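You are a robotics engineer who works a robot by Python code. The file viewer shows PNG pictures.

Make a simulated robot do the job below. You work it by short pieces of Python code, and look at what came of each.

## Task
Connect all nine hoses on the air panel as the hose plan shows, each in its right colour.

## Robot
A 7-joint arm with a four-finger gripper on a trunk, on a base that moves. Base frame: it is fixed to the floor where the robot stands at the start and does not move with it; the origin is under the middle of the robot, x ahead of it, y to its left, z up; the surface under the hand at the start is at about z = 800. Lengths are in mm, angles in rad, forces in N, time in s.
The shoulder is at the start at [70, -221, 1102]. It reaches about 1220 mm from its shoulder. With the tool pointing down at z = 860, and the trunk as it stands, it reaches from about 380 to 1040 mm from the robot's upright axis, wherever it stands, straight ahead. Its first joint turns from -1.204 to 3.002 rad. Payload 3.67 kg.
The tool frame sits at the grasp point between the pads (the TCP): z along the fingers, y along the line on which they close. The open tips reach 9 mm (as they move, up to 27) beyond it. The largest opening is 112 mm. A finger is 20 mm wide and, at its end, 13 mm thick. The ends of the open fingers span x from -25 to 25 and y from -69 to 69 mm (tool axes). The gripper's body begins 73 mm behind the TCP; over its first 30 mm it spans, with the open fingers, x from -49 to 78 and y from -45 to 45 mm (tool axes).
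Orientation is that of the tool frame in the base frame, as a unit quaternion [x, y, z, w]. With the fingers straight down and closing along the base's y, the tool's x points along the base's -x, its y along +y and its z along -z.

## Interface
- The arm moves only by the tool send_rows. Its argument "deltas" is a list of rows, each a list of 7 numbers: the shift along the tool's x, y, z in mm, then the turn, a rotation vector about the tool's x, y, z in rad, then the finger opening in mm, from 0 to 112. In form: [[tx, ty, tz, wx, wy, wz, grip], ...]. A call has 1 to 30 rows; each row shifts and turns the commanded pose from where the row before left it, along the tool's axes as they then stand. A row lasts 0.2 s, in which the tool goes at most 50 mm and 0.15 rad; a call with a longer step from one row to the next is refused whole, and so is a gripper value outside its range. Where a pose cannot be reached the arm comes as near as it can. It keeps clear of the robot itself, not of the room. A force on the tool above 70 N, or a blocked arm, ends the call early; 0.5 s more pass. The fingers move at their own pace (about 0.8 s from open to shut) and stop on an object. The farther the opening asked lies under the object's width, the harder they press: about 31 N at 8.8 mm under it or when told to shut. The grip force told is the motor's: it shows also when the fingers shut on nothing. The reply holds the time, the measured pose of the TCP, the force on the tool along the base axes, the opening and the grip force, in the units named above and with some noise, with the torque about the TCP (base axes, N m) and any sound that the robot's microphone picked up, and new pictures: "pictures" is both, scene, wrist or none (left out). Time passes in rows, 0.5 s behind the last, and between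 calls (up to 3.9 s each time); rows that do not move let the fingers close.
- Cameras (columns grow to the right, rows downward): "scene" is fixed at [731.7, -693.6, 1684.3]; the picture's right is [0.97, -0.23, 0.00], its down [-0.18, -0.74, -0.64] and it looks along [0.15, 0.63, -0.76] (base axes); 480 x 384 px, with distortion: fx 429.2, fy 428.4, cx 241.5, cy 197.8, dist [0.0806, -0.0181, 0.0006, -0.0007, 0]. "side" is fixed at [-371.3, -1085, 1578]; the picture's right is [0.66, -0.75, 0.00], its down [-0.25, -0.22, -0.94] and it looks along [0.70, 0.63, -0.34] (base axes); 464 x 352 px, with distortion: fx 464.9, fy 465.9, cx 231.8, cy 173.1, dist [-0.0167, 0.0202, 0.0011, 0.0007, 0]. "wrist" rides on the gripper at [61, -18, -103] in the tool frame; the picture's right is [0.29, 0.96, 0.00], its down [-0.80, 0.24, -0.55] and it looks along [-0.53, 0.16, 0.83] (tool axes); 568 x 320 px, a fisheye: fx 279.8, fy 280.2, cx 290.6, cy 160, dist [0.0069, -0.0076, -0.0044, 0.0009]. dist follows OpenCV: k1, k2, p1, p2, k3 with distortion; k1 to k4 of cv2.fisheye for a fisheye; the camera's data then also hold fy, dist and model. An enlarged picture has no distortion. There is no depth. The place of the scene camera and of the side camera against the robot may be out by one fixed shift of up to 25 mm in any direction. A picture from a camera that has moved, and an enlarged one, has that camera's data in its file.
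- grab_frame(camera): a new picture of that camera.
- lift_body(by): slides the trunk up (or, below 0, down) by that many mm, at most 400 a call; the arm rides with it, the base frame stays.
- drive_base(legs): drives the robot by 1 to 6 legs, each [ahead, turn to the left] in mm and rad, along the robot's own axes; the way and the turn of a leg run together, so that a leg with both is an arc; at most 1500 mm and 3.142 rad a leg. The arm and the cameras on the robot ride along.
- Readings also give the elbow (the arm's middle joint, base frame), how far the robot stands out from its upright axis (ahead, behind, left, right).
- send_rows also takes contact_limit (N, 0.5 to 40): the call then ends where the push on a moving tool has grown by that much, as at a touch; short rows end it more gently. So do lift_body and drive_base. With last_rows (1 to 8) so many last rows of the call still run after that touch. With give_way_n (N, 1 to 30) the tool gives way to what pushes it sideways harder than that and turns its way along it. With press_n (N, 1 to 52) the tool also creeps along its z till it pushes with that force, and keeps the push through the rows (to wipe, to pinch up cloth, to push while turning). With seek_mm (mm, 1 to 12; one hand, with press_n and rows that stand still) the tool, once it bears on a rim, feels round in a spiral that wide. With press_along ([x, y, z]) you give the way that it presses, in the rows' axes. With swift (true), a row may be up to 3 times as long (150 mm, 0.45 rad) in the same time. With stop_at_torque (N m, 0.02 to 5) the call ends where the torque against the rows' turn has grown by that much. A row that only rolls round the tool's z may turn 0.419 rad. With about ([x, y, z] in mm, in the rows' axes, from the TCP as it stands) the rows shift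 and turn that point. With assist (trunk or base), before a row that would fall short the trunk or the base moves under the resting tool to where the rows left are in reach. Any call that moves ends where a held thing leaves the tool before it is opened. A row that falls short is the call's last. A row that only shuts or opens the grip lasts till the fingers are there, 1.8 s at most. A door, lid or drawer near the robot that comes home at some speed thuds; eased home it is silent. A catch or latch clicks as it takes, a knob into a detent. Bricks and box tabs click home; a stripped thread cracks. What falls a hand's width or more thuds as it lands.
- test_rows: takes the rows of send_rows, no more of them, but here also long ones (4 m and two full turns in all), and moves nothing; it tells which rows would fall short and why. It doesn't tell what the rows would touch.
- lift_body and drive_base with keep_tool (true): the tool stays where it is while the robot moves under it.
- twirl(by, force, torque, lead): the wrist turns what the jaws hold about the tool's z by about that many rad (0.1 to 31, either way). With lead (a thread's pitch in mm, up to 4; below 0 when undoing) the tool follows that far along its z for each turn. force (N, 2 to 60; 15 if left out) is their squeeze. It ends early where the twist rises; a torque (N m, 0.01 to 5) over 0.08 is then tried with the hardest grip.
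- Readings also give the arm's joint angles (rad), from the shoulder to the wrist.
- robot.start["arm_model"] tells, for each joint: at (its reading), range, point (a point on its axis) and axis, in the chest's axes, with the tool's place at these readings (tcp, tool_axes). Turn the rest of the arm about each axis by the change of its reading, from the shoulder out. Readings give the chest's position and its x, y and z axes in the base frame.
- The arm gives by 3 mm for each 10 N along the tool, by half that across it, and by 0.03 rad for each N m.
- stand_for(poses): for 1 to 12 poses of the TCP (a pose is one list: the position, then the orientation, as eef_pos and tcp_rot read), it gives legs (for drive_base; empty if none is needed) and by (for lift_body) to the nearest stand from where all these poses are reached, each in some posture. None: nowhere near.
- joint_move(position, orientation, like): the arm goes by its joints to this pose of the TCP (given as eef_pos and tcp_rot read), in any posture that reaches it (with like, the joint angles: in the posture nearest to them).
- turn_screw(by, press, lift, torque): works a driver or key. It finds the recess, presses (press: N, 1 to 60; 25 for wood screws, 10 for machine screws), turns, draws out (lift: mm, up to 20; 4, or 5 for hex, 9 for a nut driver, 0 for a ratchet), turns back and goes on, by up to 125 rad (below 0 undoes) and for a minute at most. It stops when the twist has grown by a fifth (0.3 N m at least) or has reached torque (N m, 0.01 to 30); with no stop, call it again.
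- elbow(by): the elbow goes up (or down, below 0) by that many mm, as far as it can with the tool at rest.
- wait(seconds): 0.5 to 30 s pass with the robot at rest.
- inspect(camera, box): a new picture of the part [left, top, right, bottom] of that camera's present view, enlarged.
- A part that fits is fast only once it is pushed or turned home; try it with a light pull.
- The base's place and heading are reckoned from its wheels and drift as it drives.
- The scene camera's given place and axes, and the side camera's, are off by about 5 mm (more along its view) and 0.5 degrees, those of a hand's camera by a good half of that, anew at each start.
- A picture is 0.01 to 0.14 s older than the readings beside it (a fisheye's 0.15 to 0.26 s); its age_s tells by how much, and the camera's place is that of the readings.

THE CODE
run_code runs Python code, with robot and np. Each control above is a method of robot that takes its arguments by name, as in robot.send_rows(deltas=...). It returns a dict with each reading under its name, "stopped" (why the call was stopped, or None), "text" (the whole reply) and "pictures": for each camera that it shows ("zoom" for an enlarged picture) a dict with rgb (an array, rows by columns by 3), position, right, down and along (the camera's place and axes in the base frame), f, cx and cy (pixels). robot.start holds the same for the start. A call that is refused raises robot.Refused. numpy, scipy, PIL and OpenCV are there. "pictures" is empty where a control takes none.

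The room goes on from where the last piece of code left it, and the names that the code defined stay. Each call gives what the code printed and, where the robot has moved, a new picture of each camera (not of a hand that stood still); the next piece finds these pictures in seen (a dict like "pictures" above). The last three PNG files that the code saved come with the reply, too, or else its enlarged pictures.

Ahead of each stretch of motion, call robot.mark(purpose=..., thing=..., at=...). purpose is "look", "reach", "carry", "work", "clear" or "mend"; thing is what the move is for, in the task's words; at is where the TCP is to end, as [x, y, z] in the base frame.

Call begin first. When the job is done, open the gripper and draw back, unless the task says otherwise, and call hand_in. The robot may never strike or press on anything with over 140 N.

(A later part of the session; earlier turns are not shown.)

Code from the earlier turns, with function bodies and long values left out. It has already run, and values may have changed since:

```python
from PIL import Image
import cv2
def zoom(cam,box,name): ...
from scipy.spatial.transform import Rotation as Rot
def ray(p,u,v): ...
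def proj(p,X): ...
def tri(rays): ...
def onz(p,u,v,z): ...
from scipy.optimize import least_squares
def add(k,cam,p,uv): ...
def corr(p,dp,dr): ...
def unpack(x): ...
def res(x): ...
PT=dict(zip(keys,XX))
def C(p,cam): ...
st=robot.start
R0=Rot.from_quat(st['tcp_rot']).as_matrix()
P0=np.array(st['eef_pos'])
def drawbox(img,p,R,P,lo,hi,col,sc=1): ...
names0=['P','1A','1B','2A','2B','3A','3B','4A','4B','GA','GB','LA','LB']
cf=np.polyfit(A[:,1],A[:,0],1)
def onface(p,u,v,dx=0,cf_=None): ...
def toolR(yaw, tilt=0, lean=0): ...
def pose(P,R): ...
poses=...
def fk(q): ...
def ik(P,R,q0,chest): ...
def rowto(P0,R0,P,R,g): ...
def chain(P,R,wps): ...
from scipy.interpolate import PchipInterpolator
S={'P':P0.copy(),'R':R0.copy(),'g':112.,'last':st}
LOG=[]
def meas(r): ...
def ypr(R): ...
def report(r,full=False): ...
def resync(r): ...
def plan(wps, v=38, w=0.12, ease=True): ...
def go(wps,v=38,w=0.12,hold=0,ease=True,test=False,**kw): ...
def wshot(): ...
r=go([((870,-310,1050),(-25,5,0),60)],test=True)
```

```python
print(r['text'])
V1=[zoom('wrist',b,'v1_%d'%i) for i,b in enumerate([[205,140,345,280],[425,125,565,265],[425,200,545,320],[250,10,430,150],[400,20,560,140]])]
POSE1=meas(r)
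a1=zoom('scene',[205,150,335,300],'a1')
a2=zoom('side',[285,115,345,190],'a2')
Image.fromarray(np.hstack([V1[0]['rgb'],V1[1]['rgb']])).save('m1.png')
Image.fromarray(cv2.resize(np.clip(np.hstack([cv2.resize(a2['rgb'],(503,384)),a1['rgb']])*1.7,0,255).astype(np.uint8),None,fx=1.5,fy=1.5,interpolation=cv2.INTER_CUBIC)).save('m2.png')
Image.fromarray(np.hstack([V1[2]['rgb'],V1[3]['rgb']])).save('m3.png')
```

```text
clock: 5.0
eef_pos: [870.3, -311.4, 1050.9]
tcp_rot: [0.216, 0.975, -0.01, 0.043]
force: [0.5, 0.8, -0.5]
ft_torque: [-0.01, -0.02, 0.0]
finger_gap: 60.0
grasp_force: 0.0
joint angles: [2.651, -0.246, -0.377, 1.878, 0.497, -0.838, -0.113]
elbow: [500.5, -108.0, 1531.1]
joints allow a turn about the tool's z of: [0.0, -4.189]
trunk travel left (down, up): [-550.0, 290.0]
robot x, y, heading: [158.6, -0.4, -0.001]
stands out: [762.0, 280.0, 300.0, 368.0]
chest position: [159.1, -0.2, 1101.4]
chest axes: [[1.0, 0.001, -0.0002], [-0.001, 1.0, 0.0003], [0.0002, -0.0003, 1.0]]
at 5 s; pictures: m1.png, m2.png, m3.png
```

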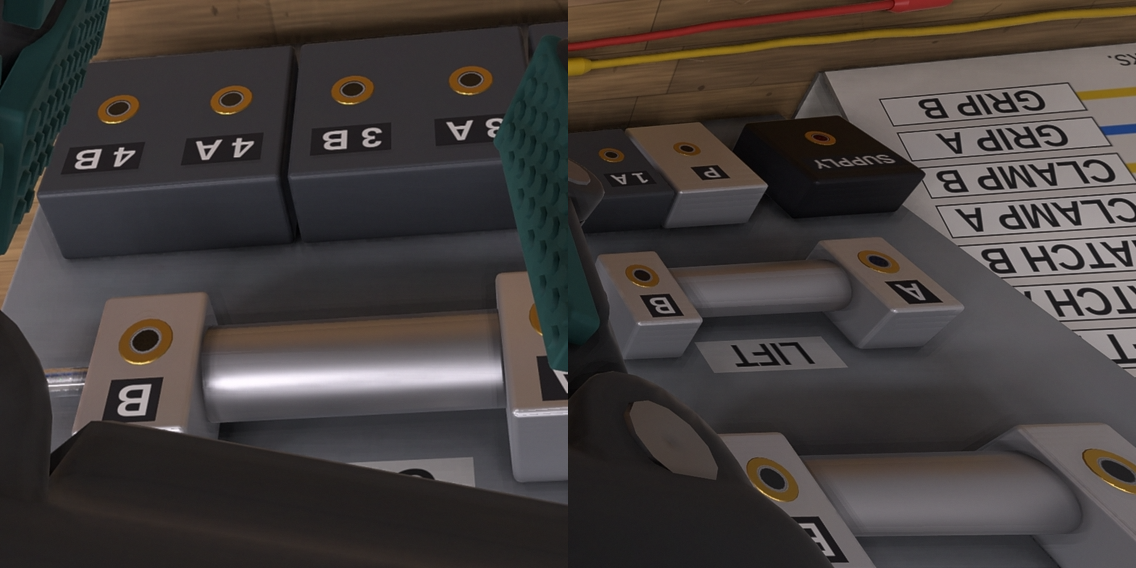

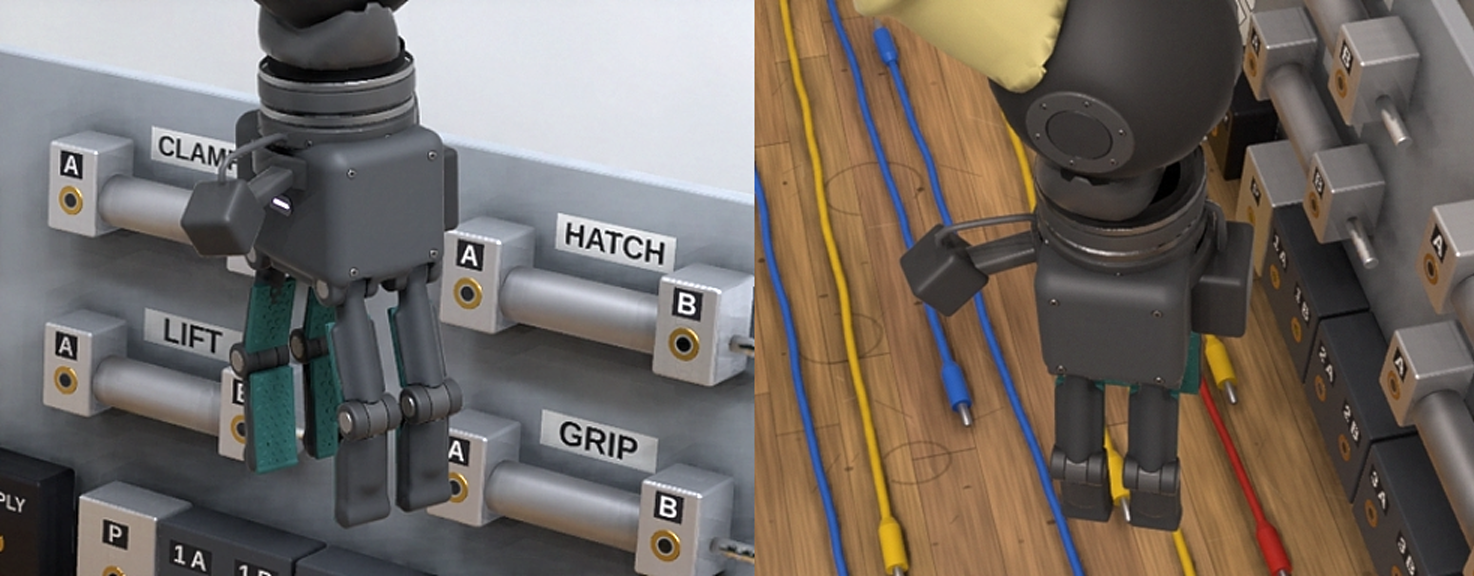

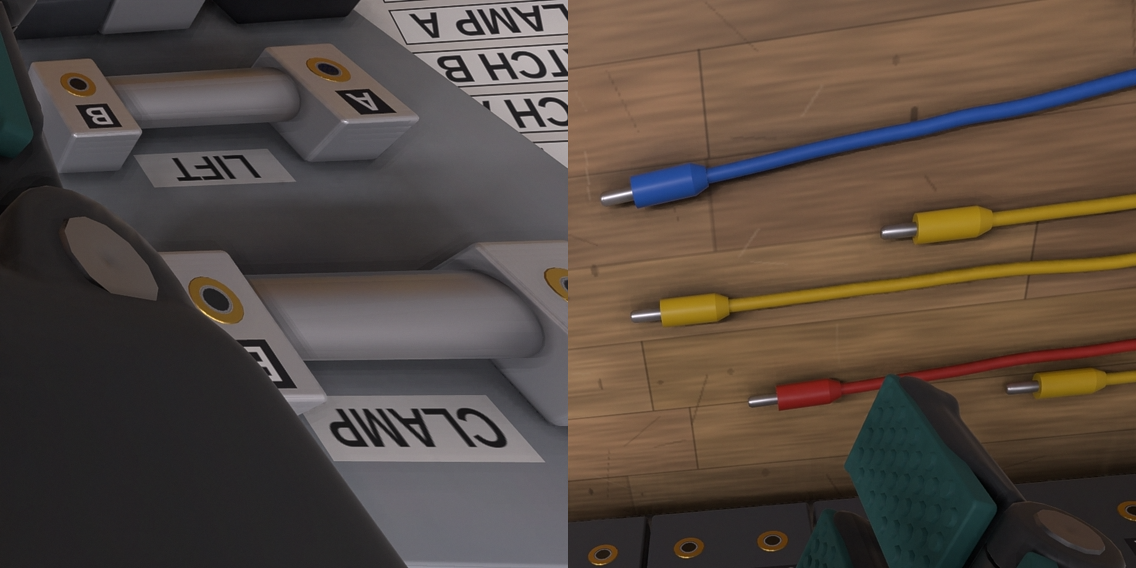

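```python
np.set_printoptions(precision=2,suppress=True,linewidth=170)
P1,R1=POSE1
def m2pt(side,scene):
    a=((side[0]+.5)/1.5*464/503-.5,(side[1]+.5)/1.5*354/384-.5);b=((scene[0]+.5)/1.5-503-.5,(scene[1]+.5)/1.5-.5)
    X,e=tri([ray(C(a2,'side'),*a),ray(C(a1,'scene'),*b)]);return R1.T@(X-P1),e
for nm,a,b in[('box top',(457,150),(1246,283)),('box bot',(459,229),(1246,335)),('screw TR',(432,155),(1159,314)),('screw TL',(352,173),(1055,301)),('screw BR',(433,252),(1159,379)),('screw BL',(352,272),(1059,367)),('tipF',(449,505),(1179,529)),('tipR',(340,527),(1056,516))]: print(nm,*m2pt(a,b))
for p in V1+[seen['wrist']]: print(p['position'],p['along']*1000,R1.T@(p['position']-P1),p['age_s'])
r0=robot.test_rows(deltas=chain(S['P'],S['R'],[((965,-255,900),toolR(-88,5,-5),32),((980,-255,825),toolR(-88,5,-5),32)]));print(r0['text'])
```

```text
box top [ -53.22   -9.3  -116.32] [0.41 0.41]
box bot [-54.06  -8.36 -81.37] [0.03 0.03]
screw TR [ -24.02  -35.39 -126.4 ] [0.67 0.67]
screw TL [  14.51  -35.47 -126.78] [0.2 0.2]
screw BR [-23.41 -35.93 -85.07] [0.46 0.46]
screw BL [ 15.69 -35.93 -84.84] [0.25 0.25]
tipF [-30.06 -35.17  29.72] [0.1 0.1]
tipR [ 24.42 -38.16  25.97] [1.24 1.24]
[ 800.4 -295.8 1146.7] [ 614.8 -110.3 -781. ] [  61.22  -15.47 -101.58] 0.203
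[ 800.4 -295.8 1146.7] [ 614.8 -110.3 -781. ] [  61.22  -15.47 -101.58] 0.203
[ 800.4 -295.8 1146.7] [ 614.8 -110.3 -781. ] [  61.22  -15.47 -101.58] 0.203
[ 800.4 -295.8 1146.7] [ 614.8 -110.3 -781. ] [  61.22  -15.47 -101.58] 0.203
[ 800.4 -295.8 1146.7] [ 614.8 -110.3 -781. ] [  61.22  -15.47 -101.58] 0.203
[ 800.4 -295.8 1146.7] [ 614.8 -110.3 -781. ] [  61.22  -15.47 -101.58] 0.203
every row is in reach
at 5 s; pictures: scene, wrist, side
```

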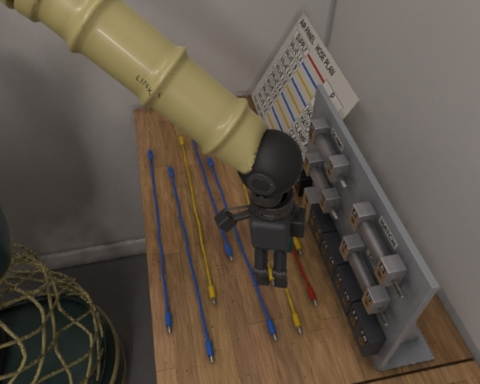

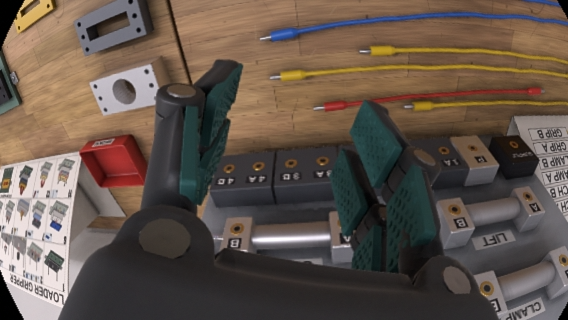

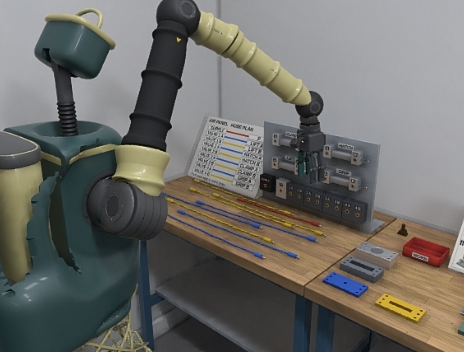

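```python
from scipy import ndimage as ndi
def camM(p):
    M=np.stack([p['right'],p['down'],p['along']],1).astype(float);U,_,Vt=np.linalg.svd(M);return U@Vt
# camera in tool frame (nominal); used to read the tool pose without noise
Rct=(Rot.from_matrix(R0.T@camM(st['pictures']['wrist'])).as_matrix())
Rct1=toolR(-25,5,0).T@camM(seen['wrist'])
print(np.degrees(Rot.from_matrix(Rct.T@Rct1).as_rotvec()),np.degrees(Rot.from_matrix(Rct.T@(R1.T@camM(seen['wrist']))).as_rotvec()))
print(Rct*1000, toolR(-25,5,0).T@(seen['wrist']['position']-S['P']), R0.T@(st['pictures']['wrist']['position']-P0))
HE=np.zeros(6)
def CW(p,he=None):
    he=HE if he is None else he
    M=camM(p);q=dict(p);q['position']=p['position']+M@he[:3];M2=M@Rot.from_rotvec(he[3:]).as_matrix()
    q['right'],q['down'],q['along']=M2.T;return q
def colscore(rgb,col):
    a=cv2.GaussianBlur(rgb.astype(np.float32),(0,0),0.7)+4;r,g,b=a[...,0],a[...,1],a[...,2];s=r+g+b
    if col=='b': return (b-r)/s-0.12
    if col=='r': return (r-g)/s-0.27
    if col=='y': return (g-b)/s-0.20
def plugpts(F,a,parts=((0,7),(-28,7),(-33,3.6))):
    # F: centre of the body's front face; a: stem direction
    u=np.cross(a,[0.01,0.02,1.]);u/=np.linalg.norm(u);v=np.cross(a,u);th=np.linspace(0,2*np.pi,36,endpoint=False)
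    return np.vstack([F+a*s+r*(np.outer(np.cos(th),u)+np.outer(np.sin(th),v)) for s,r in parts])
def sdist(hull,pts):
    A=hull;B=np.roll(hull,-1,0);e=B-A;L=np.linalg.norm(e,axis=1)+1e-9;n=np.stack([e[:,1],-e[:,0]],1)/L[:,None]
    if (n*(A-hull.mean(0))).sum()<0:n=-n
    return (pts@n.T-(n*A).sum(1)).max(1)
def hullof(p,X):
    uv=proj(p,X);return uv[cv2.convexHull(uv.astype(np.float32),returnPoints=False)[:,0]]
def edges(p,col):
    sc=colscore(p['rgb'],col);m=(sc>0).astype(np.uint8)
    m=cv2.morphologyEx(m,cv2.MORPH_OPEN,np.ones((3,3),np.uint8))
    cs,_=cv2.findContours(cv2.resize(ndi.binary_fill_holes(m).astype(np.uint8),None,fx=2,fy=2,interpolation=cv2.INTER_NEAREST),cv2.RETR_EXTERNAL,cv2.CHAIN_APPROX_NONE)
    return (np.vstack([c[:,0] for c in cs if len(c)>40]).astype(float)+.5)/2-.5
def adir(yaw,pitch=0): return np.array([np.cos(np.radians(yaw))*np.cos(np.radians(pitch)),np.sin(np.radians(yaw))*np.cos(np.radians(pitch)),np.sin(np.radians(pitch))])
def fitplug(pics,col,F0,yaw0,z=None,pitch=False,save=None):
    E=[edges(p,col) for p in pics];x=np.array([*F0,yaw0,0.],float)
    if z is not None:x[2]=z
    free=[0,1,3]+([2] if z is None else [])+([4] if pitch else [])
    for gate,fs in((9,3),(5,1.2),(2.5,0.5),(1.5,0.3)):
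        sel=[]
        for p,e in zip(pics,E):
            k=p['f']/np.dot(x[:3]-p['position'],p['along']);a=adir(x[3],x[4])
            d=sdist(hullof(p,plugpts(x[:3],a)),e)/k
            t0,t1=proj(p,[x[:3],x[:3]-a*31]);w=((e-t0)@(t1-t0))/((t1-t0)@(t1-t0))
            sel.append((e[(abs(d)<gate)&(w<1.0)][::2],k))
        def f(y):
            xx=x.copy();xx[free]=y
            return np.concatenate([sdist(hullof(p,plugpts(xx[:3],adir(xx[3],xx[4]))),e)/k for p,(e,k) in zip(pics,sel)])
        s=least_squares(f,x[free],loss='cauchy',f_scale=fs,diff_step=None);x[free]=s.x
    if save:
        ims=[]
        for p,(e,k) in zip(pics,sel):
            im=p['rgb'].copy();a=adir(x[3],x[4])
            for X in(plugpts(x[:3],a),plugpts(x[:3],a,((0,3),(14,3)))): cv2.polylines(im,[np.round(hullof(p,X)*8).astype(np.int32)],True,(0,255,0),1,cv2.LINE_AA,3)
            ims.append(cv2.resize(im,(int(im.shape[1]*568/im.shape[0]),568)))
        Image.fromarray(np.hstack(ims)).save(save)
    return x[:3].copy(),x[3],x[4],np.median(abs(s.fun)),len(s.fun)
def zoomat(cam,X,mm,ref=None):
    p=ref or seen[cam]
    p=CW(p) if cam=='wrist' else C(p,cam)
    u,v=proj(p,X)[0];h=max(mm/2*p['f']/np.linalg.norm(X-p['position']),24);H,Wd=p['rgb'].shape[:2]
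    hx=h if cam=='wrist' else h*Wd/H
    b=[int(max(0,u-hx)),int(max(0,v-h)),int(min(Wd,u+hx)),int(min(H,v+h))]
    return robot.inspect(camera=cam,box=b)['pictures']['zoom']
zr=zoomat('wrist',PT['t7']+[0,25,0],110)
print(fitplug([zr],'r',PT['t7']+[0,14,0],-88,z=804,save='f1.png'))
def findring(p,X0,rad=6,save=False):
    # p corrected picture; returns pixel of ring centre
    k=0.1;n=int((rad+9)/k);g=np.arange(-n,n+1)*k
    Y,Z=np.meshgrid(g,g);pts=np.stack([X0[0]+Y.ravel()*cf[0],X0[1]+Y.ravel(),X0[2]+Z.ravel()],1)
    uv=proj(p,pts).astype(np.float32).reshape(2*n+1,2*n+1,2)
    im=cv2.remap(p['rgb'],uv[...,0],uv[...,1],cv2.INTER_LINEAR).astype(np.float32)+3
    sc=np.clip((im[...,0]-im[...,2])/im.sum(2),0,0.38).astype(np.float32)
    m=85;gg=np.arange(-m,m+1)*k;rr=np.hypot(*np.meshgrid(gg,gg));T=cv2.GaussianBlur(((rr>4.3)&(rr<7.2)).astype(np.float32),(0,0),3)
    c=cv2.matchTemplate(sc,T,cv2.TM_CCOEFF_NORMED);_,q,_,(i,j)=cv2.minMaxLoc(c)
    y,z=(i+m-n)*k,(j+m-n)*k
    X=np.array([X0[0]+y*cf[0],X0[1]+y,X0[2]+z])
    return proj(p,X)[0],X,q,im.astype(np.uint8)
PORT={k:PT[k].copy() for k in names0}
PORT.update({'CA':np.array([1027,-50.8,1070.]),'CB':np.array([1025.3,-160.5,1070.]),'HA':np.array([1023.3,-280,1069.5]),'HB':np.array([1021.6,-390,1069.]),'S':np.array([1027.7,-6.5,874.])})
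for k in PORT: PORT[k][0]=np.polyval(cf,PORT[k][1])
ROBS=[]
def seeports(ks,rad=6,ref=None,minq=0.75):
    for k in ks:
        z=zoomat('wrist',PORT[k],45,ref);uv,X,q,im=findring(CW(z),PORT[k],rad)
        print(k,X,X-PORT[k],round(q,2))
        if q>minq: ROBS.append((k,{a:b for a,b in z.items() if a!='rgb'},uv))
seeports(['4B','4A','3B','3A','GB','1A','P','S','LB','LA','CB'],rad=8)
```

```text
[-0.11 -0.06 -0.  ] [-0.07 -0.02  0.05]
[[ 287.35 -796.78 -531.58]
 [ 957.83  238.43  160.38]
 [  -1.04 -555.24  831.69]] [  60.39  -16.54 -102.35] [  60.64  -19.48 -102.46]
(array([ 985.02, -284.34,  804.  ]), np.float64(-88.56278011541546), np.float64(0.0), np.float64(0.16960114465041087), 388)
4B [1021.14 -417.5   871.  ] [ 0.01  0.9  -2.6 ] 0.89
4A [1021.79 -376.94  871.27] [ 0.03  1.7  -2.5 ] 0.89
3B [1022.47 -334.58  871.57] [ 0.02  1.2  -1.6 ] 0.87
3A [1023.12 -294.3   871.79] [ 0.02  1.4  -1.6 ] 0.87
GB [1021.6  -389.05  972.17] [ 0.02  1.4  -1.6 ] 0.88
1A [1025.75 -129.96  872.82] [ 0.04  2.5  -1.  ] 0.86
P [1026.51  -83.01  873.16] [0.03 2.   0.  ] 0.87
S [1027.78   -3.5   873.5 ] [ 0.05  3.   -0.5 ] 0.57
LB [1025.31 -157.79  972.94] [ 0.06  4.   -3.3 ] 0.93
LA [1027.07  -48.11  973.33] [ 0.04  2.2  -0.7 ] 0.94
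CB [1025.31 -157.8  1068.3 ] [ 0.04  2.7  -1.7 ] 0.96
at 5 s; pictures: f1.png
```

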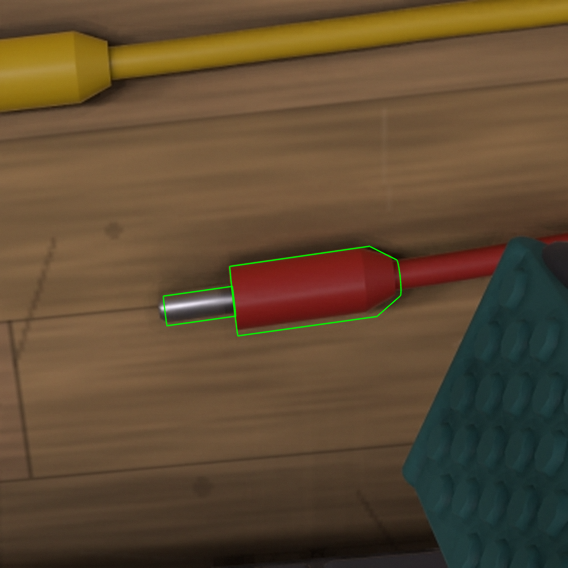

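```python
for i in range(5):
    q=robot.grab_frame(camera='wrist');p=q['pictures']['wrist'];print(q.get('clock'),q.get('eef_pos'),p['position'],p['along']*1000,p['right']*1000,p['age_s'],q['text'][:200])
print(seen['wrist']['position'],S['P'],{k:v for k,v in r.items() if k not in('text','pictures')})
```

```text
None None [ 800.4 -295.8 1146.7] [ 614.8 -110.3 -781. ] [145.9 989.  -24.9] 0.203 taken
None None [ 800.4 -295.8 1146.7] [ 614.8 -110.3 -781. ] [145.9 989.  -24.9] 0.203 taken
None None [ 800.4 -295.8 1146.7] [ 614.8 -110.3 -781. ] [145.9 989.  -24.9] 0.203 taken
None None [ 800.4 -295.8 1146.7] [ 614.8 -110.3 -781. ] [145.9 989.  -24.9] 0.203 taken
None None [ 800.4 -295.8 1146.7] [ 614.8 -110.3 -781. ] [145.9 989.  -24.9] 0.203 taken
[ 800.4 -295.8 1146.7] [ 870. -310. 1050.] {'stopped': None, 'clock': 5.0, 'eef_pos': [870.3, -311.4, 1050.9], 'tcp_rot': [0.216, 0.975, -0.01, 0.043], 'force': [0.5, 0.8, -0.5], 'ft_torque': [-0.01, -0.02, 0.0], 'finger_gap': 60.0, 'grasp_force': 0.0, 'joint angles': [2.651, -0.246, -0.377, 1.878, 0.497, -0.838, -0.113], 'elbow': [500.5, -108.0, 1531.1], "joints allow a turn about the tool's z of": [0.0, -4.189], 'trunk travel left (down, up)': [-550.0, 290.0], 'robot x, y, heading': [158.6, -0.4, -0.001], 'stands out': [762.0, 280.0, 300.0, 368.0], 'chest position': [159.1, -0.2, 1101.4], 'chest axes': [[1.0, 0.001, -0.0002], [-0.001, 1.0, 0.0003], [0.0002, -0.0003, 1.0]]}
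at 5 s; pictures: none, as the robot has not moved
```

```python
TR=[]
def trk():
    p=wshot();TR.append((S['P'].copy(),S['R'].copy(),p['position'].copy(),camM(p),*meas(S['last'])))
    print('cam in cmd frame',S['R'].T@(p['position']-S['P']),'rot',np.degrees(Rot.from_matrix(S['R'].T@camM(p)@Rct1.T).as_rotvec()));return p
trk()
robot.mark(purpose='reach',thing='red hose, near plug',at=[979,-242,827])
r=go([((935,-262,950),(-65,6,1),40),((974,-243,868),(-88.5,6,2),30)],test=True)
p=trk();print(r['joint angles'])
```

```text
cam in cmd frame [  60.39  -16.54 -102.35] rot [0. 0. 0.]
t 8.1 P [ 974.4 -242.1  869.2] ypr [-88.6    5.94   1.96] err [0.4 0.9 1.2] F [-1.2, 0.6, 0.7] T [-0.06, 0.03, -0.02] gap 29.9 gf 0.1 stop None ["joints allow a turn about the tool's z of: [0.524, -5.411]"]
cam in cmd frame [  61.94  -16.88 -102.89] rot [0.06 0.35 0.06]
[2.304, -0.232, -0.241, 1.637, 0.367, -0.691, 1.279]
at 8 s; pictures: scene, wrist, side
```

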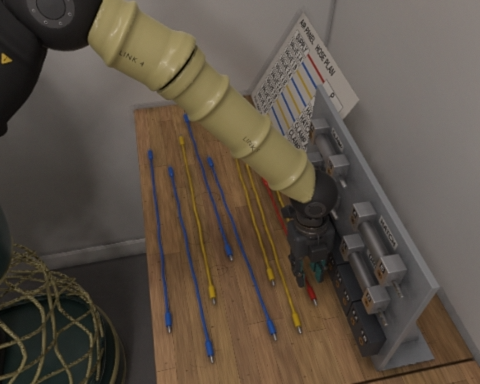

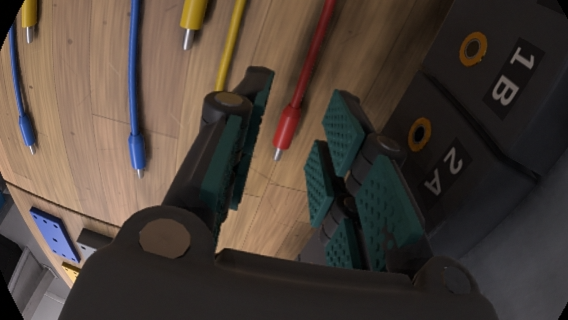

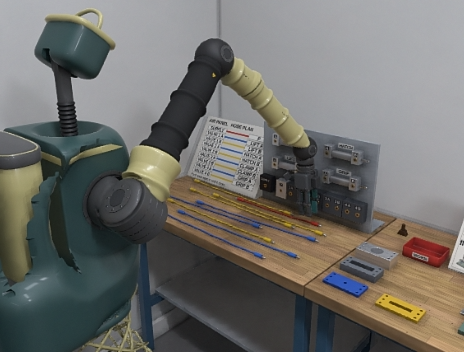

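```python
b1=zoom('wrist',[235,60,385,210],'b1')
b2=zoom('side',[285,160,345,228],'b2')
b3=zoom('scene',[275,215,375,315],'b3')
zr2=zoomat('wrist',np.array([985,-275,804.]),70)
print(fitplug([zr2],'r',np.array([985,-284,804.]),-88,z=804,save='f1.png'))
print(fitplug([zr,zr2],'r',np.array([985,-284,804.]),-88))
Image.fromarray(np.clip(np.hstack([cv2.resize(b2['rgb'],(503,384)),b3['rgb']])*1.7,0,255).astype(np.uint8)).resize((1474,576),Image.BICUBIC).save('m2.png')
Image.fromarray(np.hstack([b1['rgb'],np.array(Image.open('f1.png'))])).save('m1.png')
seeports(['1B','2A'],rad=8)
```

```text
(array([ 983.26, -284.84,  804.  ]), np.float64(-89.28430608124205), np.float64(0.0), np.float64(0.20573407448179565), 525)
(array([ 983.29, -284.47,  804.3 ]), np.float64(-88.92513085768525), np.float64(0.0), np.float64(0.16820419264136682), 836)
1B [1025.1  -170.63  870.79] [ 0.03  2.   -3.4 ] 0.83
2A [1024.41 -213.93  870.63] [-0.  -0.1 -2.8] 0.85
at 8 s; pictures: f1.png, m2.png, m1.png
```

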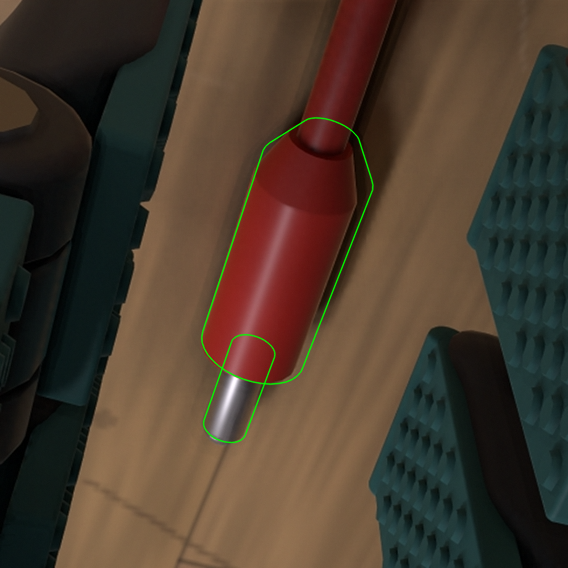

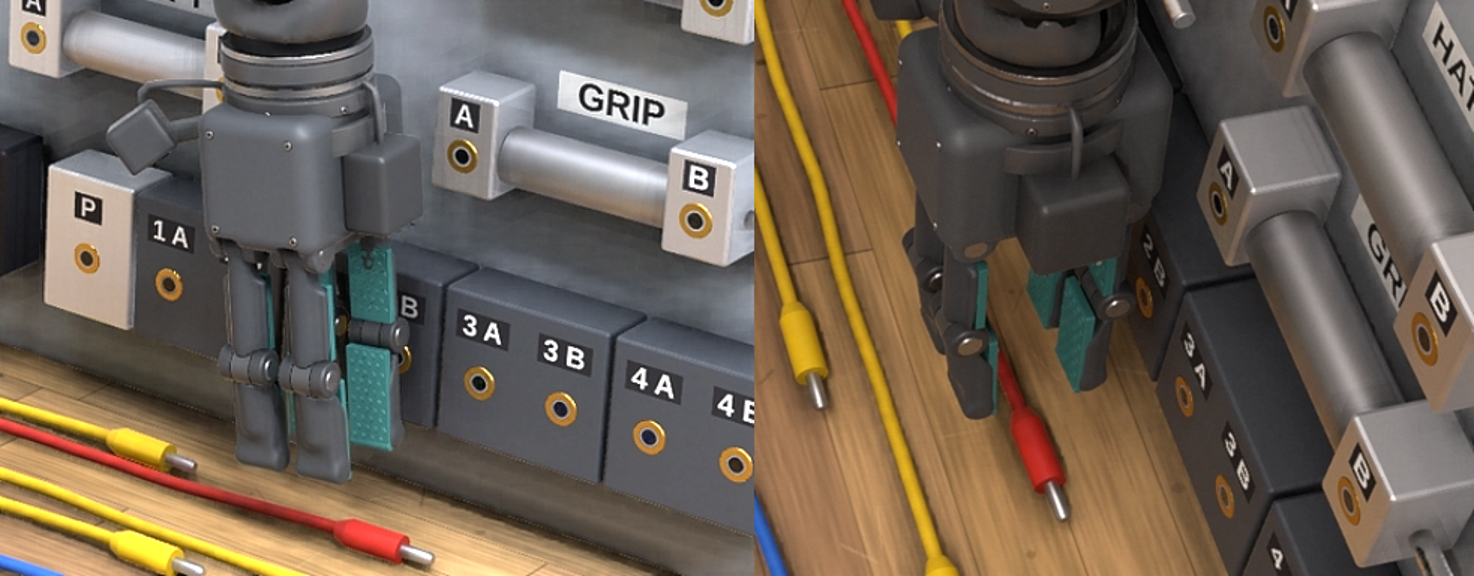

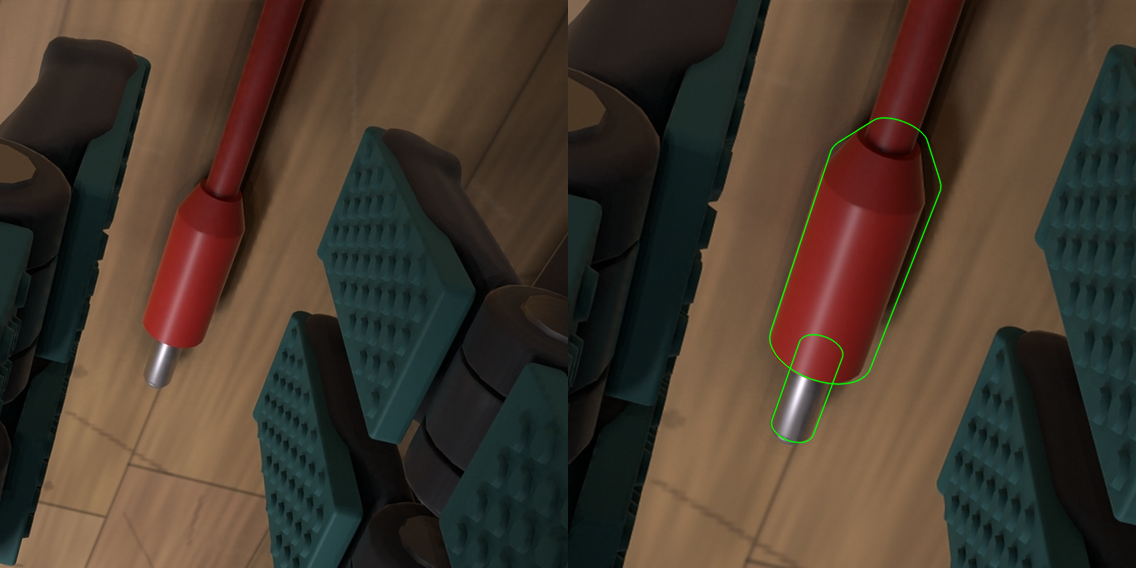

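```python
E=[edges(p,'r') for p in(zr,zr2)]
def pp(x): return plugpts(x[:3],adir(x[3]),((0,x[4]),(-x[5],x[4]),(-x[6],3.7)))
x=np.array([984,-284.5,804,-89,6.2,26,32])
for gate,fs in((3,1),(1.5,.4),(1,.2)):
    sel=[]
    for p,e in zip((zr,zr2),E):
        k=p['f']/np.dot(x[:3]-p['position'],p['along']);d=sdist(hullof(p,pp(x)),e)/k;sel.append((e[abs(d)<gate],k))
    s=least_squares(lambda x:np.concatenate([sdist(hullof(p,pp(x)),e)/k for p,(e,k) in zip((zr,zr2),sel)]),x,loss='cauchy',f_scale=fs);x=s.x;print(x,np.median(abs(s.fun)))
Rc,Pc=S['R'],S['P']
for uv,y in(((368,128),15),((318,252),15),((298,312),15),((253,413),15),((150,57),-15)):
    o,d=ray(b1,*uv);o=Rc.T@(o-Pc);d=Rc.T@d
    print(uv,'on z=26.5',o+d*(26.5-o[2])/d[2],'on y',o+d*(y-o[1])/d[1])
for uv in((205,428),(243,438),(224,443)): print(onz(zr2,*uv,804))
```

```text
[ 982.37 -283.72  806.86  -88.43    6.11   24.98   33.2 ] 0.2361895929204517
[ 982.06 -282.88  807.77  -88.53    6.11   24.54   32.42] 0.11773596642456435
[ 981.92 -282.41  808.2   -88.56    6.11   24.7    31.95] 0.07730884135330518
(368, 128) on z=26.5 [25.54 16.74 26.5 ] on y [27.42 15.   19.81]
(318, 252) on z=26.5 [ 6.32 16.65 26.5 ] on y [ 9.05 15.   20.14]
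(298, 312) on z=26.5 [-3.9 17.2 26.5] on y [ 0.35 15.   18.14]
(253, 413) on z=26.5 [-23.53  16.49  26.5 ] on y [-19.71  15.    20.71]
(150, 57) on z=26.5 [ 26.25 -13.78  26.5 ] on y [ 40.29 -15.   -24.39]
[ 980.96 -299.78  804.  ]
[ 986.44 -299.9   804.  ]
[ 984.2  -301.57  804.  ]
at 8 s; pictures: none, as the robot has not moved
```

```python
PARTS=((0,6.15),(-25,6.15),(-32,3.7))
def plugpts(F,a,parts=PARTS):
    u=np.cross(a,[0.01,0.02,1.]);u/=np.linalg.norm(u);v=np.cross(a,u);th=np.linspace(0,2*np.pi,36,endpoint=False)
    return np.vstack([F+a*s+r*(np.outer(np.cos(th),u)+np.outer(np.sin(th),v)) for s,r in parts])
print(fitplug([zr2],'r',np.array([983,-284,806.]),-88,z=806))
def sendpts(pts,**kw):
    rows=chain(S['P'],S['R'],pts)
    r=robot.send_rows(deltas=rows,**kw);S['P'],S['R'],S['g']=np.array(pts[-1][0],float),pts[-1][1],pts[-1][2]
    report(r);LOG.append(r['text']);return r
rows,pts=plan([((979.5,-243,836),(-88.5,6,1),28)],v=5,ease=False)
Rg=toolR(-88.5,6,1)
pts+=[(np.array([979.5,-243,z]),Rg,28) for z in np.arange(835,823,-1.)]
r=sendpts(pts,contact_limit=3)
print(r['text'])
```

```text
(array([ 982.32, -283.89,  806.  ]), np.float64(-88.5450913568287), np.float64(0.0), np.float64(0.041376501865420065), 623)
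t 11.7 P [ 980.8 -242.3  830.5] ypr [-88.73   5.68   1.07] err [1.3 0.7 6.5] F [0.1, 0.2, 1.3] T [0.06, 0.07, 0.01] gap 28.9 gf 0.1 stop stopped in row 15: the force on the tool changed by as much as was asked; the commanded pose now lies on the row's line, as far along as the tool got ["joints allow a turn about the tool's z of: [0.698, -5.236]", "stopped in row 15: the force on the tool changed by as much as was asked; the commanded pose now lies on the row's line, as far along as the tool got"]
clock: 11.7
eef_pos: [980.8, -242.3, 830.5]
tcp_rot: [0.699, 0.714, -0.028, 0.042]
force: [0.1, 0.2, 1.3]
ft_torque: [0.06, 0.07, 0.01]
finger_gap: 28.9
grasp_force: 0.1
joint angles: [2.239, -0.223, -0.241, 1.604, 0.37, -0.674, 1.283]
elbow: [648.8, -117.1, 1389.9]
joints allow a turn about the tool's z of: [0.698, -5.236]
trunk travel left (down, up): [-550.0, 290.0]
robot x, y, heading: [158.6, -0.4, -0.001]
stands out: [882.0, 280.0, 300.0, 302.0]
chest position: [159.0, -0.1, 1100.9]
chest axes: [[1.0, 0.001, -0.0001], [-0.001, 1.0, 0.0002], [0.0001, -0.0002, 1.0]]
stopped in row 15: the force on the tool changed by as much as was asked; the commanded pose now lies on the row's line, as far along as the tool got
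at 12 s; pictures: scene, wrist, side
```

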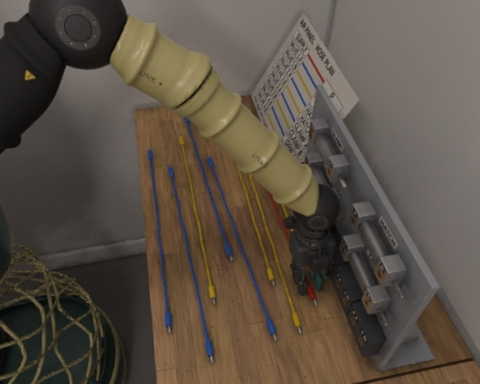

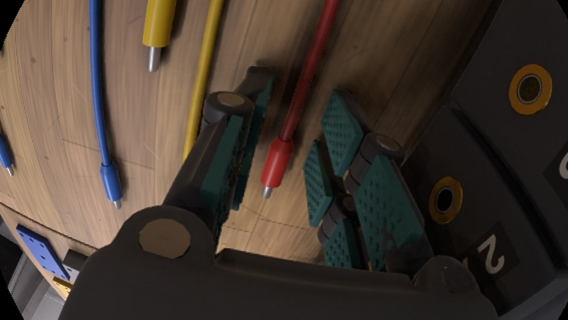

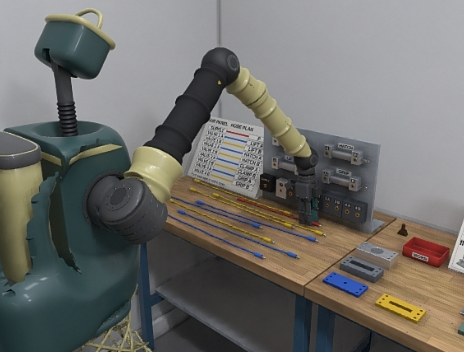

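```python
S['P']=np.array([979.5,-243,830.])
p=trk();seeports(['1B','2A'],rad=8)
zr3=zoomat('wrist',np.array([982,-272,806.]),70);print(fitplug([zr3],'r',np.array([982.3,-284,806.]),-88,z=806.2))
r=sendpts([(np.array([979.5,-243,829.4]),Rg,16),(np.array([979.5,-243,828.8]),Rg,0),(np.array([979.5,-243,828.8]),Rg,0),(np.array([979.5,-243,828.8]),Rg,0)])
p=trk()
c1=zoom('wrist',[225,100,345,220],'c1')
c2=zoom('side',[285,185,343,229],'c2')
c3=zoom('scene',[280,255,360,319],'c3')
Image.fromarray(np.clip(np.hstack([cv2.resize(c2['rgb'],(503,384)),c3['rgb']])*1.7,0,255).astype(np.uint8)).resize((1474,576),Image.BICUBIC).save('m2.png')
```

```text
cam in cmd frame [  60.68  -16.77 -102.91] rot [0.01 0.55 0.08]
1B [1025.09 -171.33  871.49] [ 0.02  1.3  -2.7 ] 0.82
2A [1024.39 -215.03  871.43] [-0.02 -1.2  -2.  ] 0.85
(array([ 981.89, -284.34,  806.2 ]), np.float64(-88.48351279423605), np.float64(0.0), np.float64(0.06057983294963014), 572)
t 12.8 P [ 981.2 -241.   829.1] ypr [-88.81   6.01   1.07] err [1.7 2.  0.3] F [-1.5, -0.1, 3.4] T [0.01, -0.1, -0.04] gap 12.4 gf 30.8 stop None ['mean force: [-1.17, 0.23, 2.3]', "joints allow a turn about the tool's z of: [0.698, -5.236]"]
cam in cmd frame [  62.06  -15.66 -101.93] rot [0.12 0.12 0.21]
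at 13 s; pictures: scene, wrist, side, c2.png, c3.png, m2.png
```

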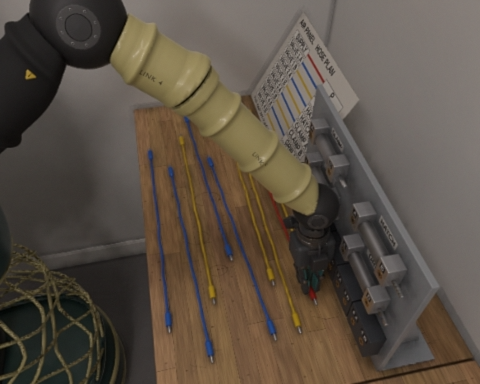

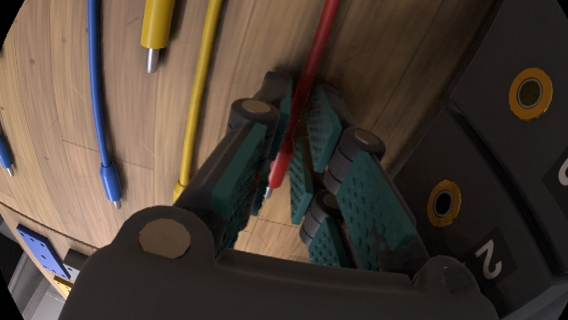

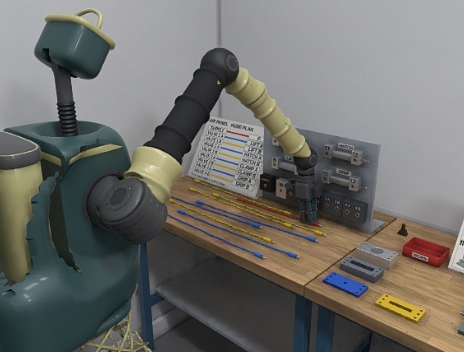

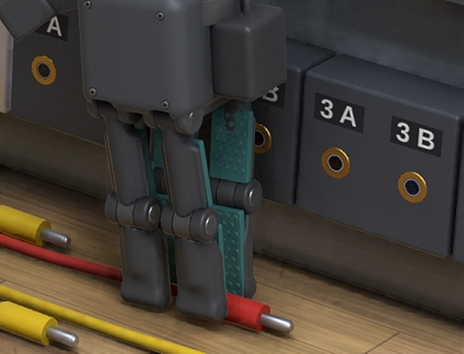

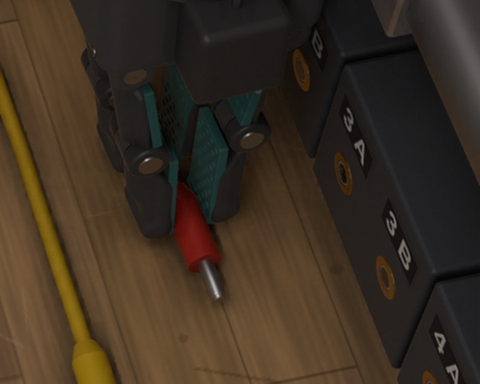

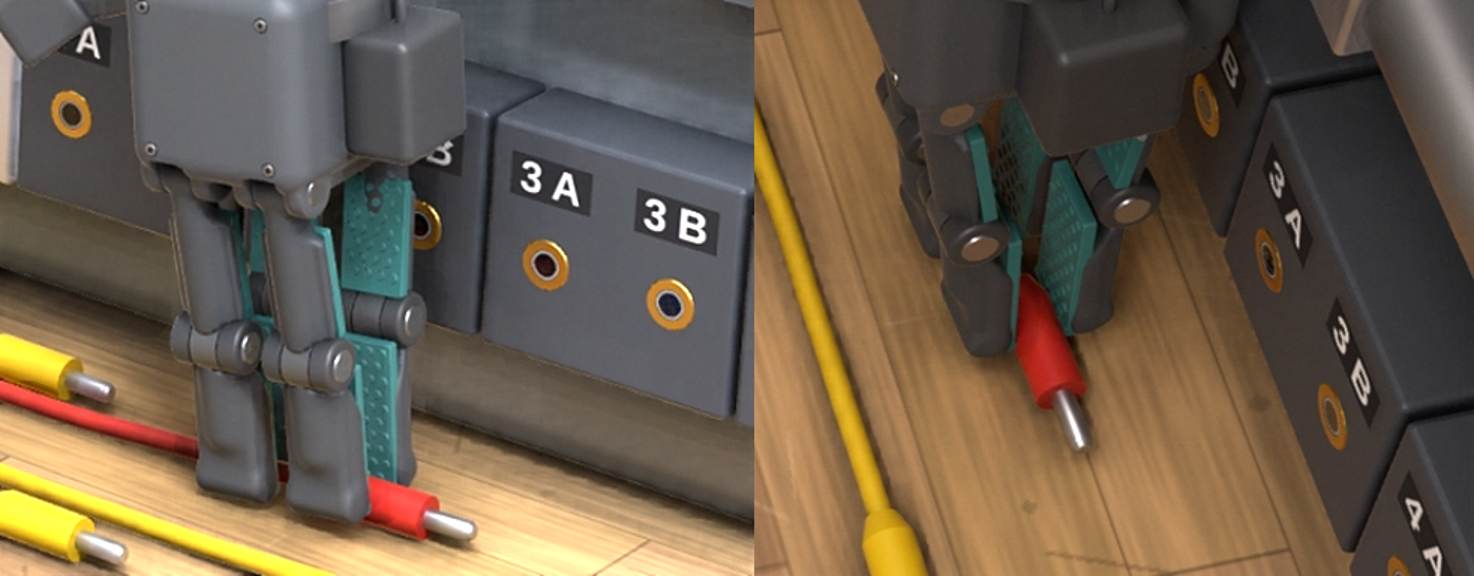

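```python
for a in TR: print(a[5].T@(a[2]-a[4]),np.degrees(Rot.from_matrix(a[5].T@a[3]@Rct1.T).as_rotvec()))
HELD0=c1
robot.mark(purpose='carry',thing='red hose, plug to port P',at=[959,-83,895])
r=go([((968,-238,852),(-84,6,1),0),((935,-175,890),(-45,6,0),0),((938,-95,896),(-6,6,0),0),((958,-84,895),(-0.9,6,0),0)],v=30,test=True)
p=trk()
c1=zoom('wrist',[205,130,335,260],'c1')
c2=zoom('side',[255,165,313,209],'c2')
c3=zoom('scene',[260,165,340,229],'c3')
Image.fromarray(np.clip(np.hstack([cv2.resize(c2['rgb'],(503,384)),c3['rgb']])*1.7,0,255).astype(np.uint8)).resize((1474,576),Image.BICUBIC).save('m2.png')
Image.fromarray(np.hstack([HELD0['rgb'],c1['rgb']])).save('m1.png')
```

```text
[  61.22  -15.47 -101.58] [-0.05  0.06  0.02]
[  61.24  -17.54 -101.54] [ 0.01  0.29 -0.04]
[  60.55  -18.26 -102.06] [ 0.06  0.24 -0.15]
[  60.02  -17.67 -101.49] [ 0.16  0.13 -0.11]
t 16.3 P [959.3 -83.7 894.5] ypr [-1.26  5.96  0.07] err [ 1.3  0.3 -0.5] F [0.1, 0.5, -0.4] T [0.0, 0.0, 0.0] gap 12.4 gf 30.9 stop None ["joints allow a turn about the tool's z of: [1.047, -4.014]"]
cam in cmd frame [  60.02  -18.31 -101.73] rot [-0.12  0.25  0.16]
at 16 s; pictures: scene, wrist, side, c3.png, m2.png, m1.png
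```

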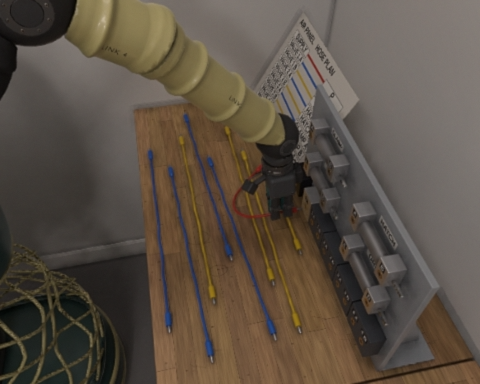

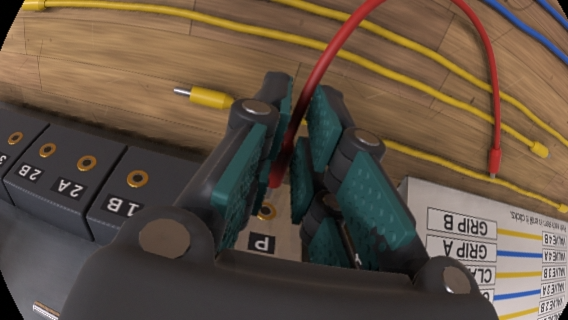

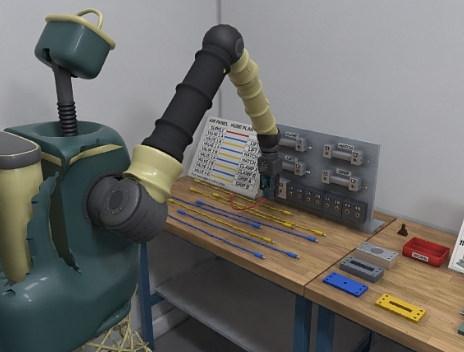

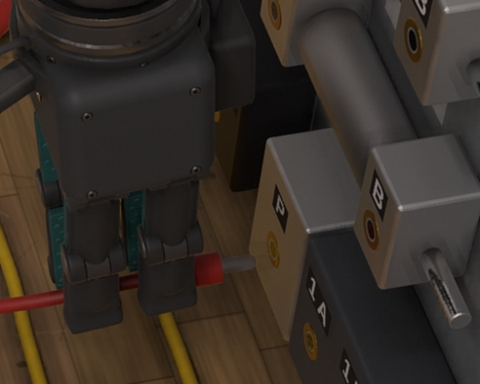

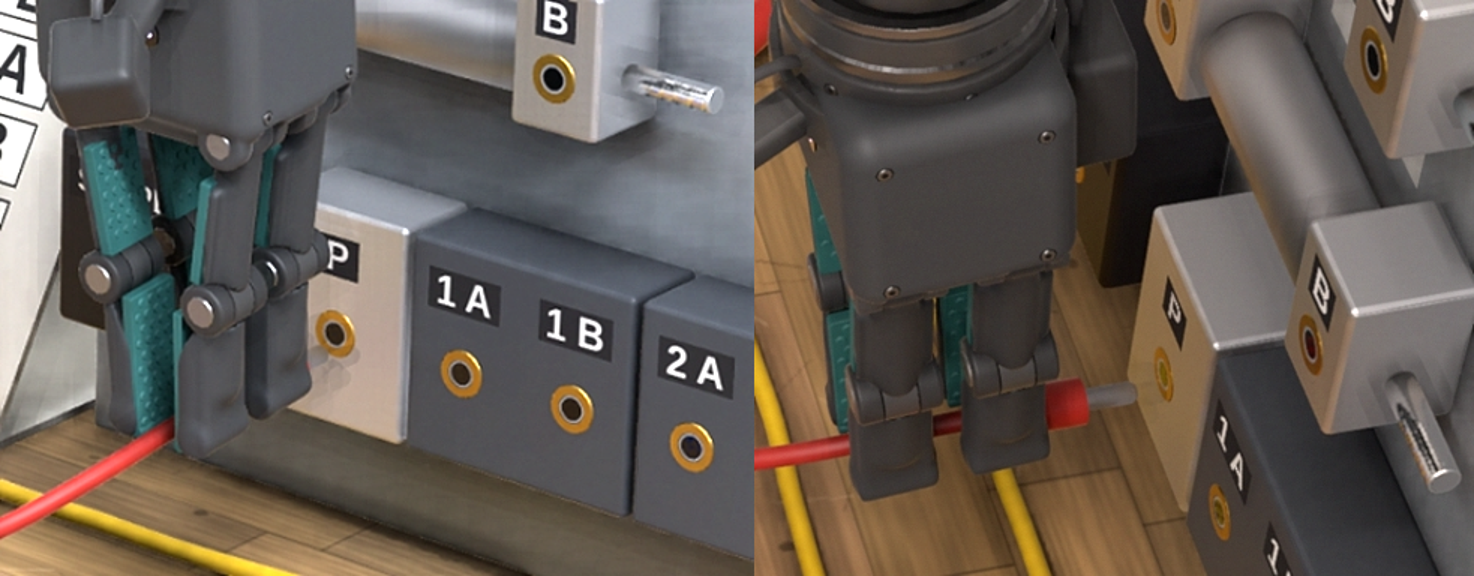

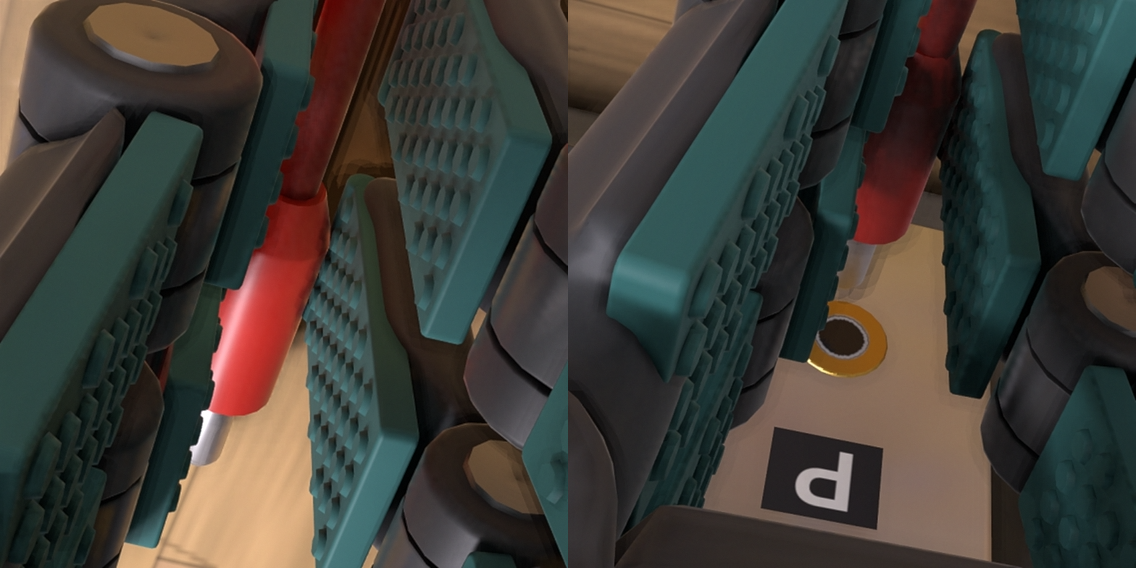

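```python
seeports(['P','1B','2A','2B','3A'],rad=6,minq=0.7)
POBS=[]
for z in(zr,zr2,zr3):
    F,yw,_,_,_=fitplug([z],'r',np.array([983,-284,806.]),-88,z=806.2)
    POBS.append(('r0',{a:b for a,b in z.items() if a!='rgb'},proj(z,F)[0]));print(F)
CT=np.array([61,-17.6,-102.4])
def bundle(verbose=True):
    global HE,cf
    ob=ROBS+POBS
    vk=sorted(set(tuple(o[1]['position']) for o in ob));pk=sorted(set(o[0] for o in ob))
    vi=[vk.index(tuple(o[1]['position'])) for o in ob];pi=[pk.index(o[0]) for o in ob]
    X0=np.array([PORT[k] if k in PORT else onz(*[o[1:] for o in ob if o[0]==k][0][:1],*[o[2] for o in ob if o[0]==k][0],806.2) for k in pk])
    nv=len(vk)
    def f(x):
        he=x[:6];c=x[6:8];V=x[8:8+6*nv].reshape(-1,6);X=x[8+6*nv:].reshape(-1,3)
        r=[he[:3]/2.5,he[3:]/0.006,(V[:,:3]/0.5).ravel(),(V[:,3:]/0.0015).ravel(),[(c[0]-16)/5]]
        for o,v,i in zip(ob,vi,pi):
            q=CW(o[1],he+V[v]);k=q['f']/np.linalg.norm(X[i]-q['position'])
            r.append((proj(q,X[i])[0]-o[2])/k/0.2)
        z0=[X[i][2] for i,k in enumerate(pk) if k in('P','S') or (k[0] in '1234')]
        r.append((np.array(z0)-np.mean(z0))/0.1)
        for i,k in enumerate(pk):
            if k in PORT: r.append([(X[i][0]-(c[0]/1000*(X[i][1]+220)+c[1]))/0.1])
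            else: r.append([(X[i][2]-806.2)/0.3])
        return np.concatenate(r)
    s=least_squares(f,np.concatenate([HE,[cf[0]*1000,np.polyval(cf,-220)],np.zeros(6*nv),X0.ravel()]),x_scale='jac',loss='soft_l1',f_scale=2)
    x=s.x;HE=x[:6].copy();cf=np.array([x[6]/1000,x[7]+220*x[6]/1000]);X=x[8+6*nv:].reshape(-1,3)
    cov=np.linalg.pinv(s.jac.T@s.jac);sd=np.sqrt(np.diag(cov))
    V=dict(zip(vk,x[8:8+6*nv].reshape(-1,6)))
    for i,k in enumerate(pk):
        if k in PORT: PORT[k]=X[i].copy()
        if verbose: print(k,X[i],sd[8+6*nv+3*i:][:3])
    print('cost',s.cost,'HE',HE[:3],np.degrees(HE[3:]),'sd',sd[:3],np.degrees(sd[3:6]),'plane',x[6:8],sd[6:8])
    return V,dict(zip(pk,X))
V,XB=bundle()
for k,v in V.items(): print(np.array(k),v[:3],np.degrees(v[3:]))
```

```text
P [1026.52  -82.21  872.86] [ 0.04  2.8  -0.3 ] 0.53
1B [1025.11 -170.33  872.59] [ 0.04  2.3  -1.6 ] 0.87
2A [1024.42 -213.03  872.33] [ 0.01  0.8  -1.1 ] 0.87
2B [1023.77 -253.71  872.28] [-0.  -0.3 -0.7] 0.82
3A [1023.08 -296.6   872.09] [-0.01 -0.9  -1.3 ] 0.87
[ 983.11 -284.36  806.2 ]
[ 982.29 -283.75  806.2 ]
[ 981.89 -284.34  806.2 ]
1A [1023.08 -129.72  874.73] [0.8  0.95 0.64]
1B [1022.35 -169.59  874.72] [0.75 0.67 0.64]
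2A [1021.58 -211.54  874.73] [0.74 0.7  0.64]
2B [1020.85 -251.55  874.74] [0.74 0.74 0.64]
3A [1020.08 -293.52  874.74] [0.76 0.82 0.64]
3B [1019.35 -333.47  874.73] [0.83 0.84 0.64]
4A [1018.58 -375.41  874.73] [0.91 0.88 0.64]
4B [1017.84 -415.47  874.73] [1.01 0.95 0.64]
CB [1022.57 -157.66 1069.63] [0.77 1.12 0.79]
GB [1018.36 -387.37  974.8 ] [0.94 0.84 0.77]
LA [1024.59  -47.76  974.62] [0.97 1.22 0.76]
LB [1022.57 -157.59  974.66] [0.77 0.97 0.74]
P [1023.95  -82.67  874.74] [0.89 1.04 0.64]
r0 [ 982.15 -283.61  806.19] [0.69 0.76 0.3 ]
cost 1.400968748298677 HE [-0.07 -0.29 -1.65] [ 0.03  0.11 -0.1 ] sd [0.68 0.79 0.67] [0.17 0.15 0.16] plane [  18.34 1021.43] [3.67 0.72]
[ 800.4 -295.8 1146.7] [-0.01 -0.01  0.  ] [-0.   -0.   -0.02]
[ 887.4 -101.2  989.9] [-0.02 -0.1   0.1 ] [0.01 0.01 0.01]
[ 951.9 -171.2  963.2] [-0.22  0.28  0.08] [-0.02 -0.02  0.01]
[ 959.2 -172.4  925.7] [ 0.25 -0.17 -0.25] [0.01 0.02 0.  ]
at 16 s; pictures: 117_zoom.png, 118_zoom.png, 119_zoom.png
```

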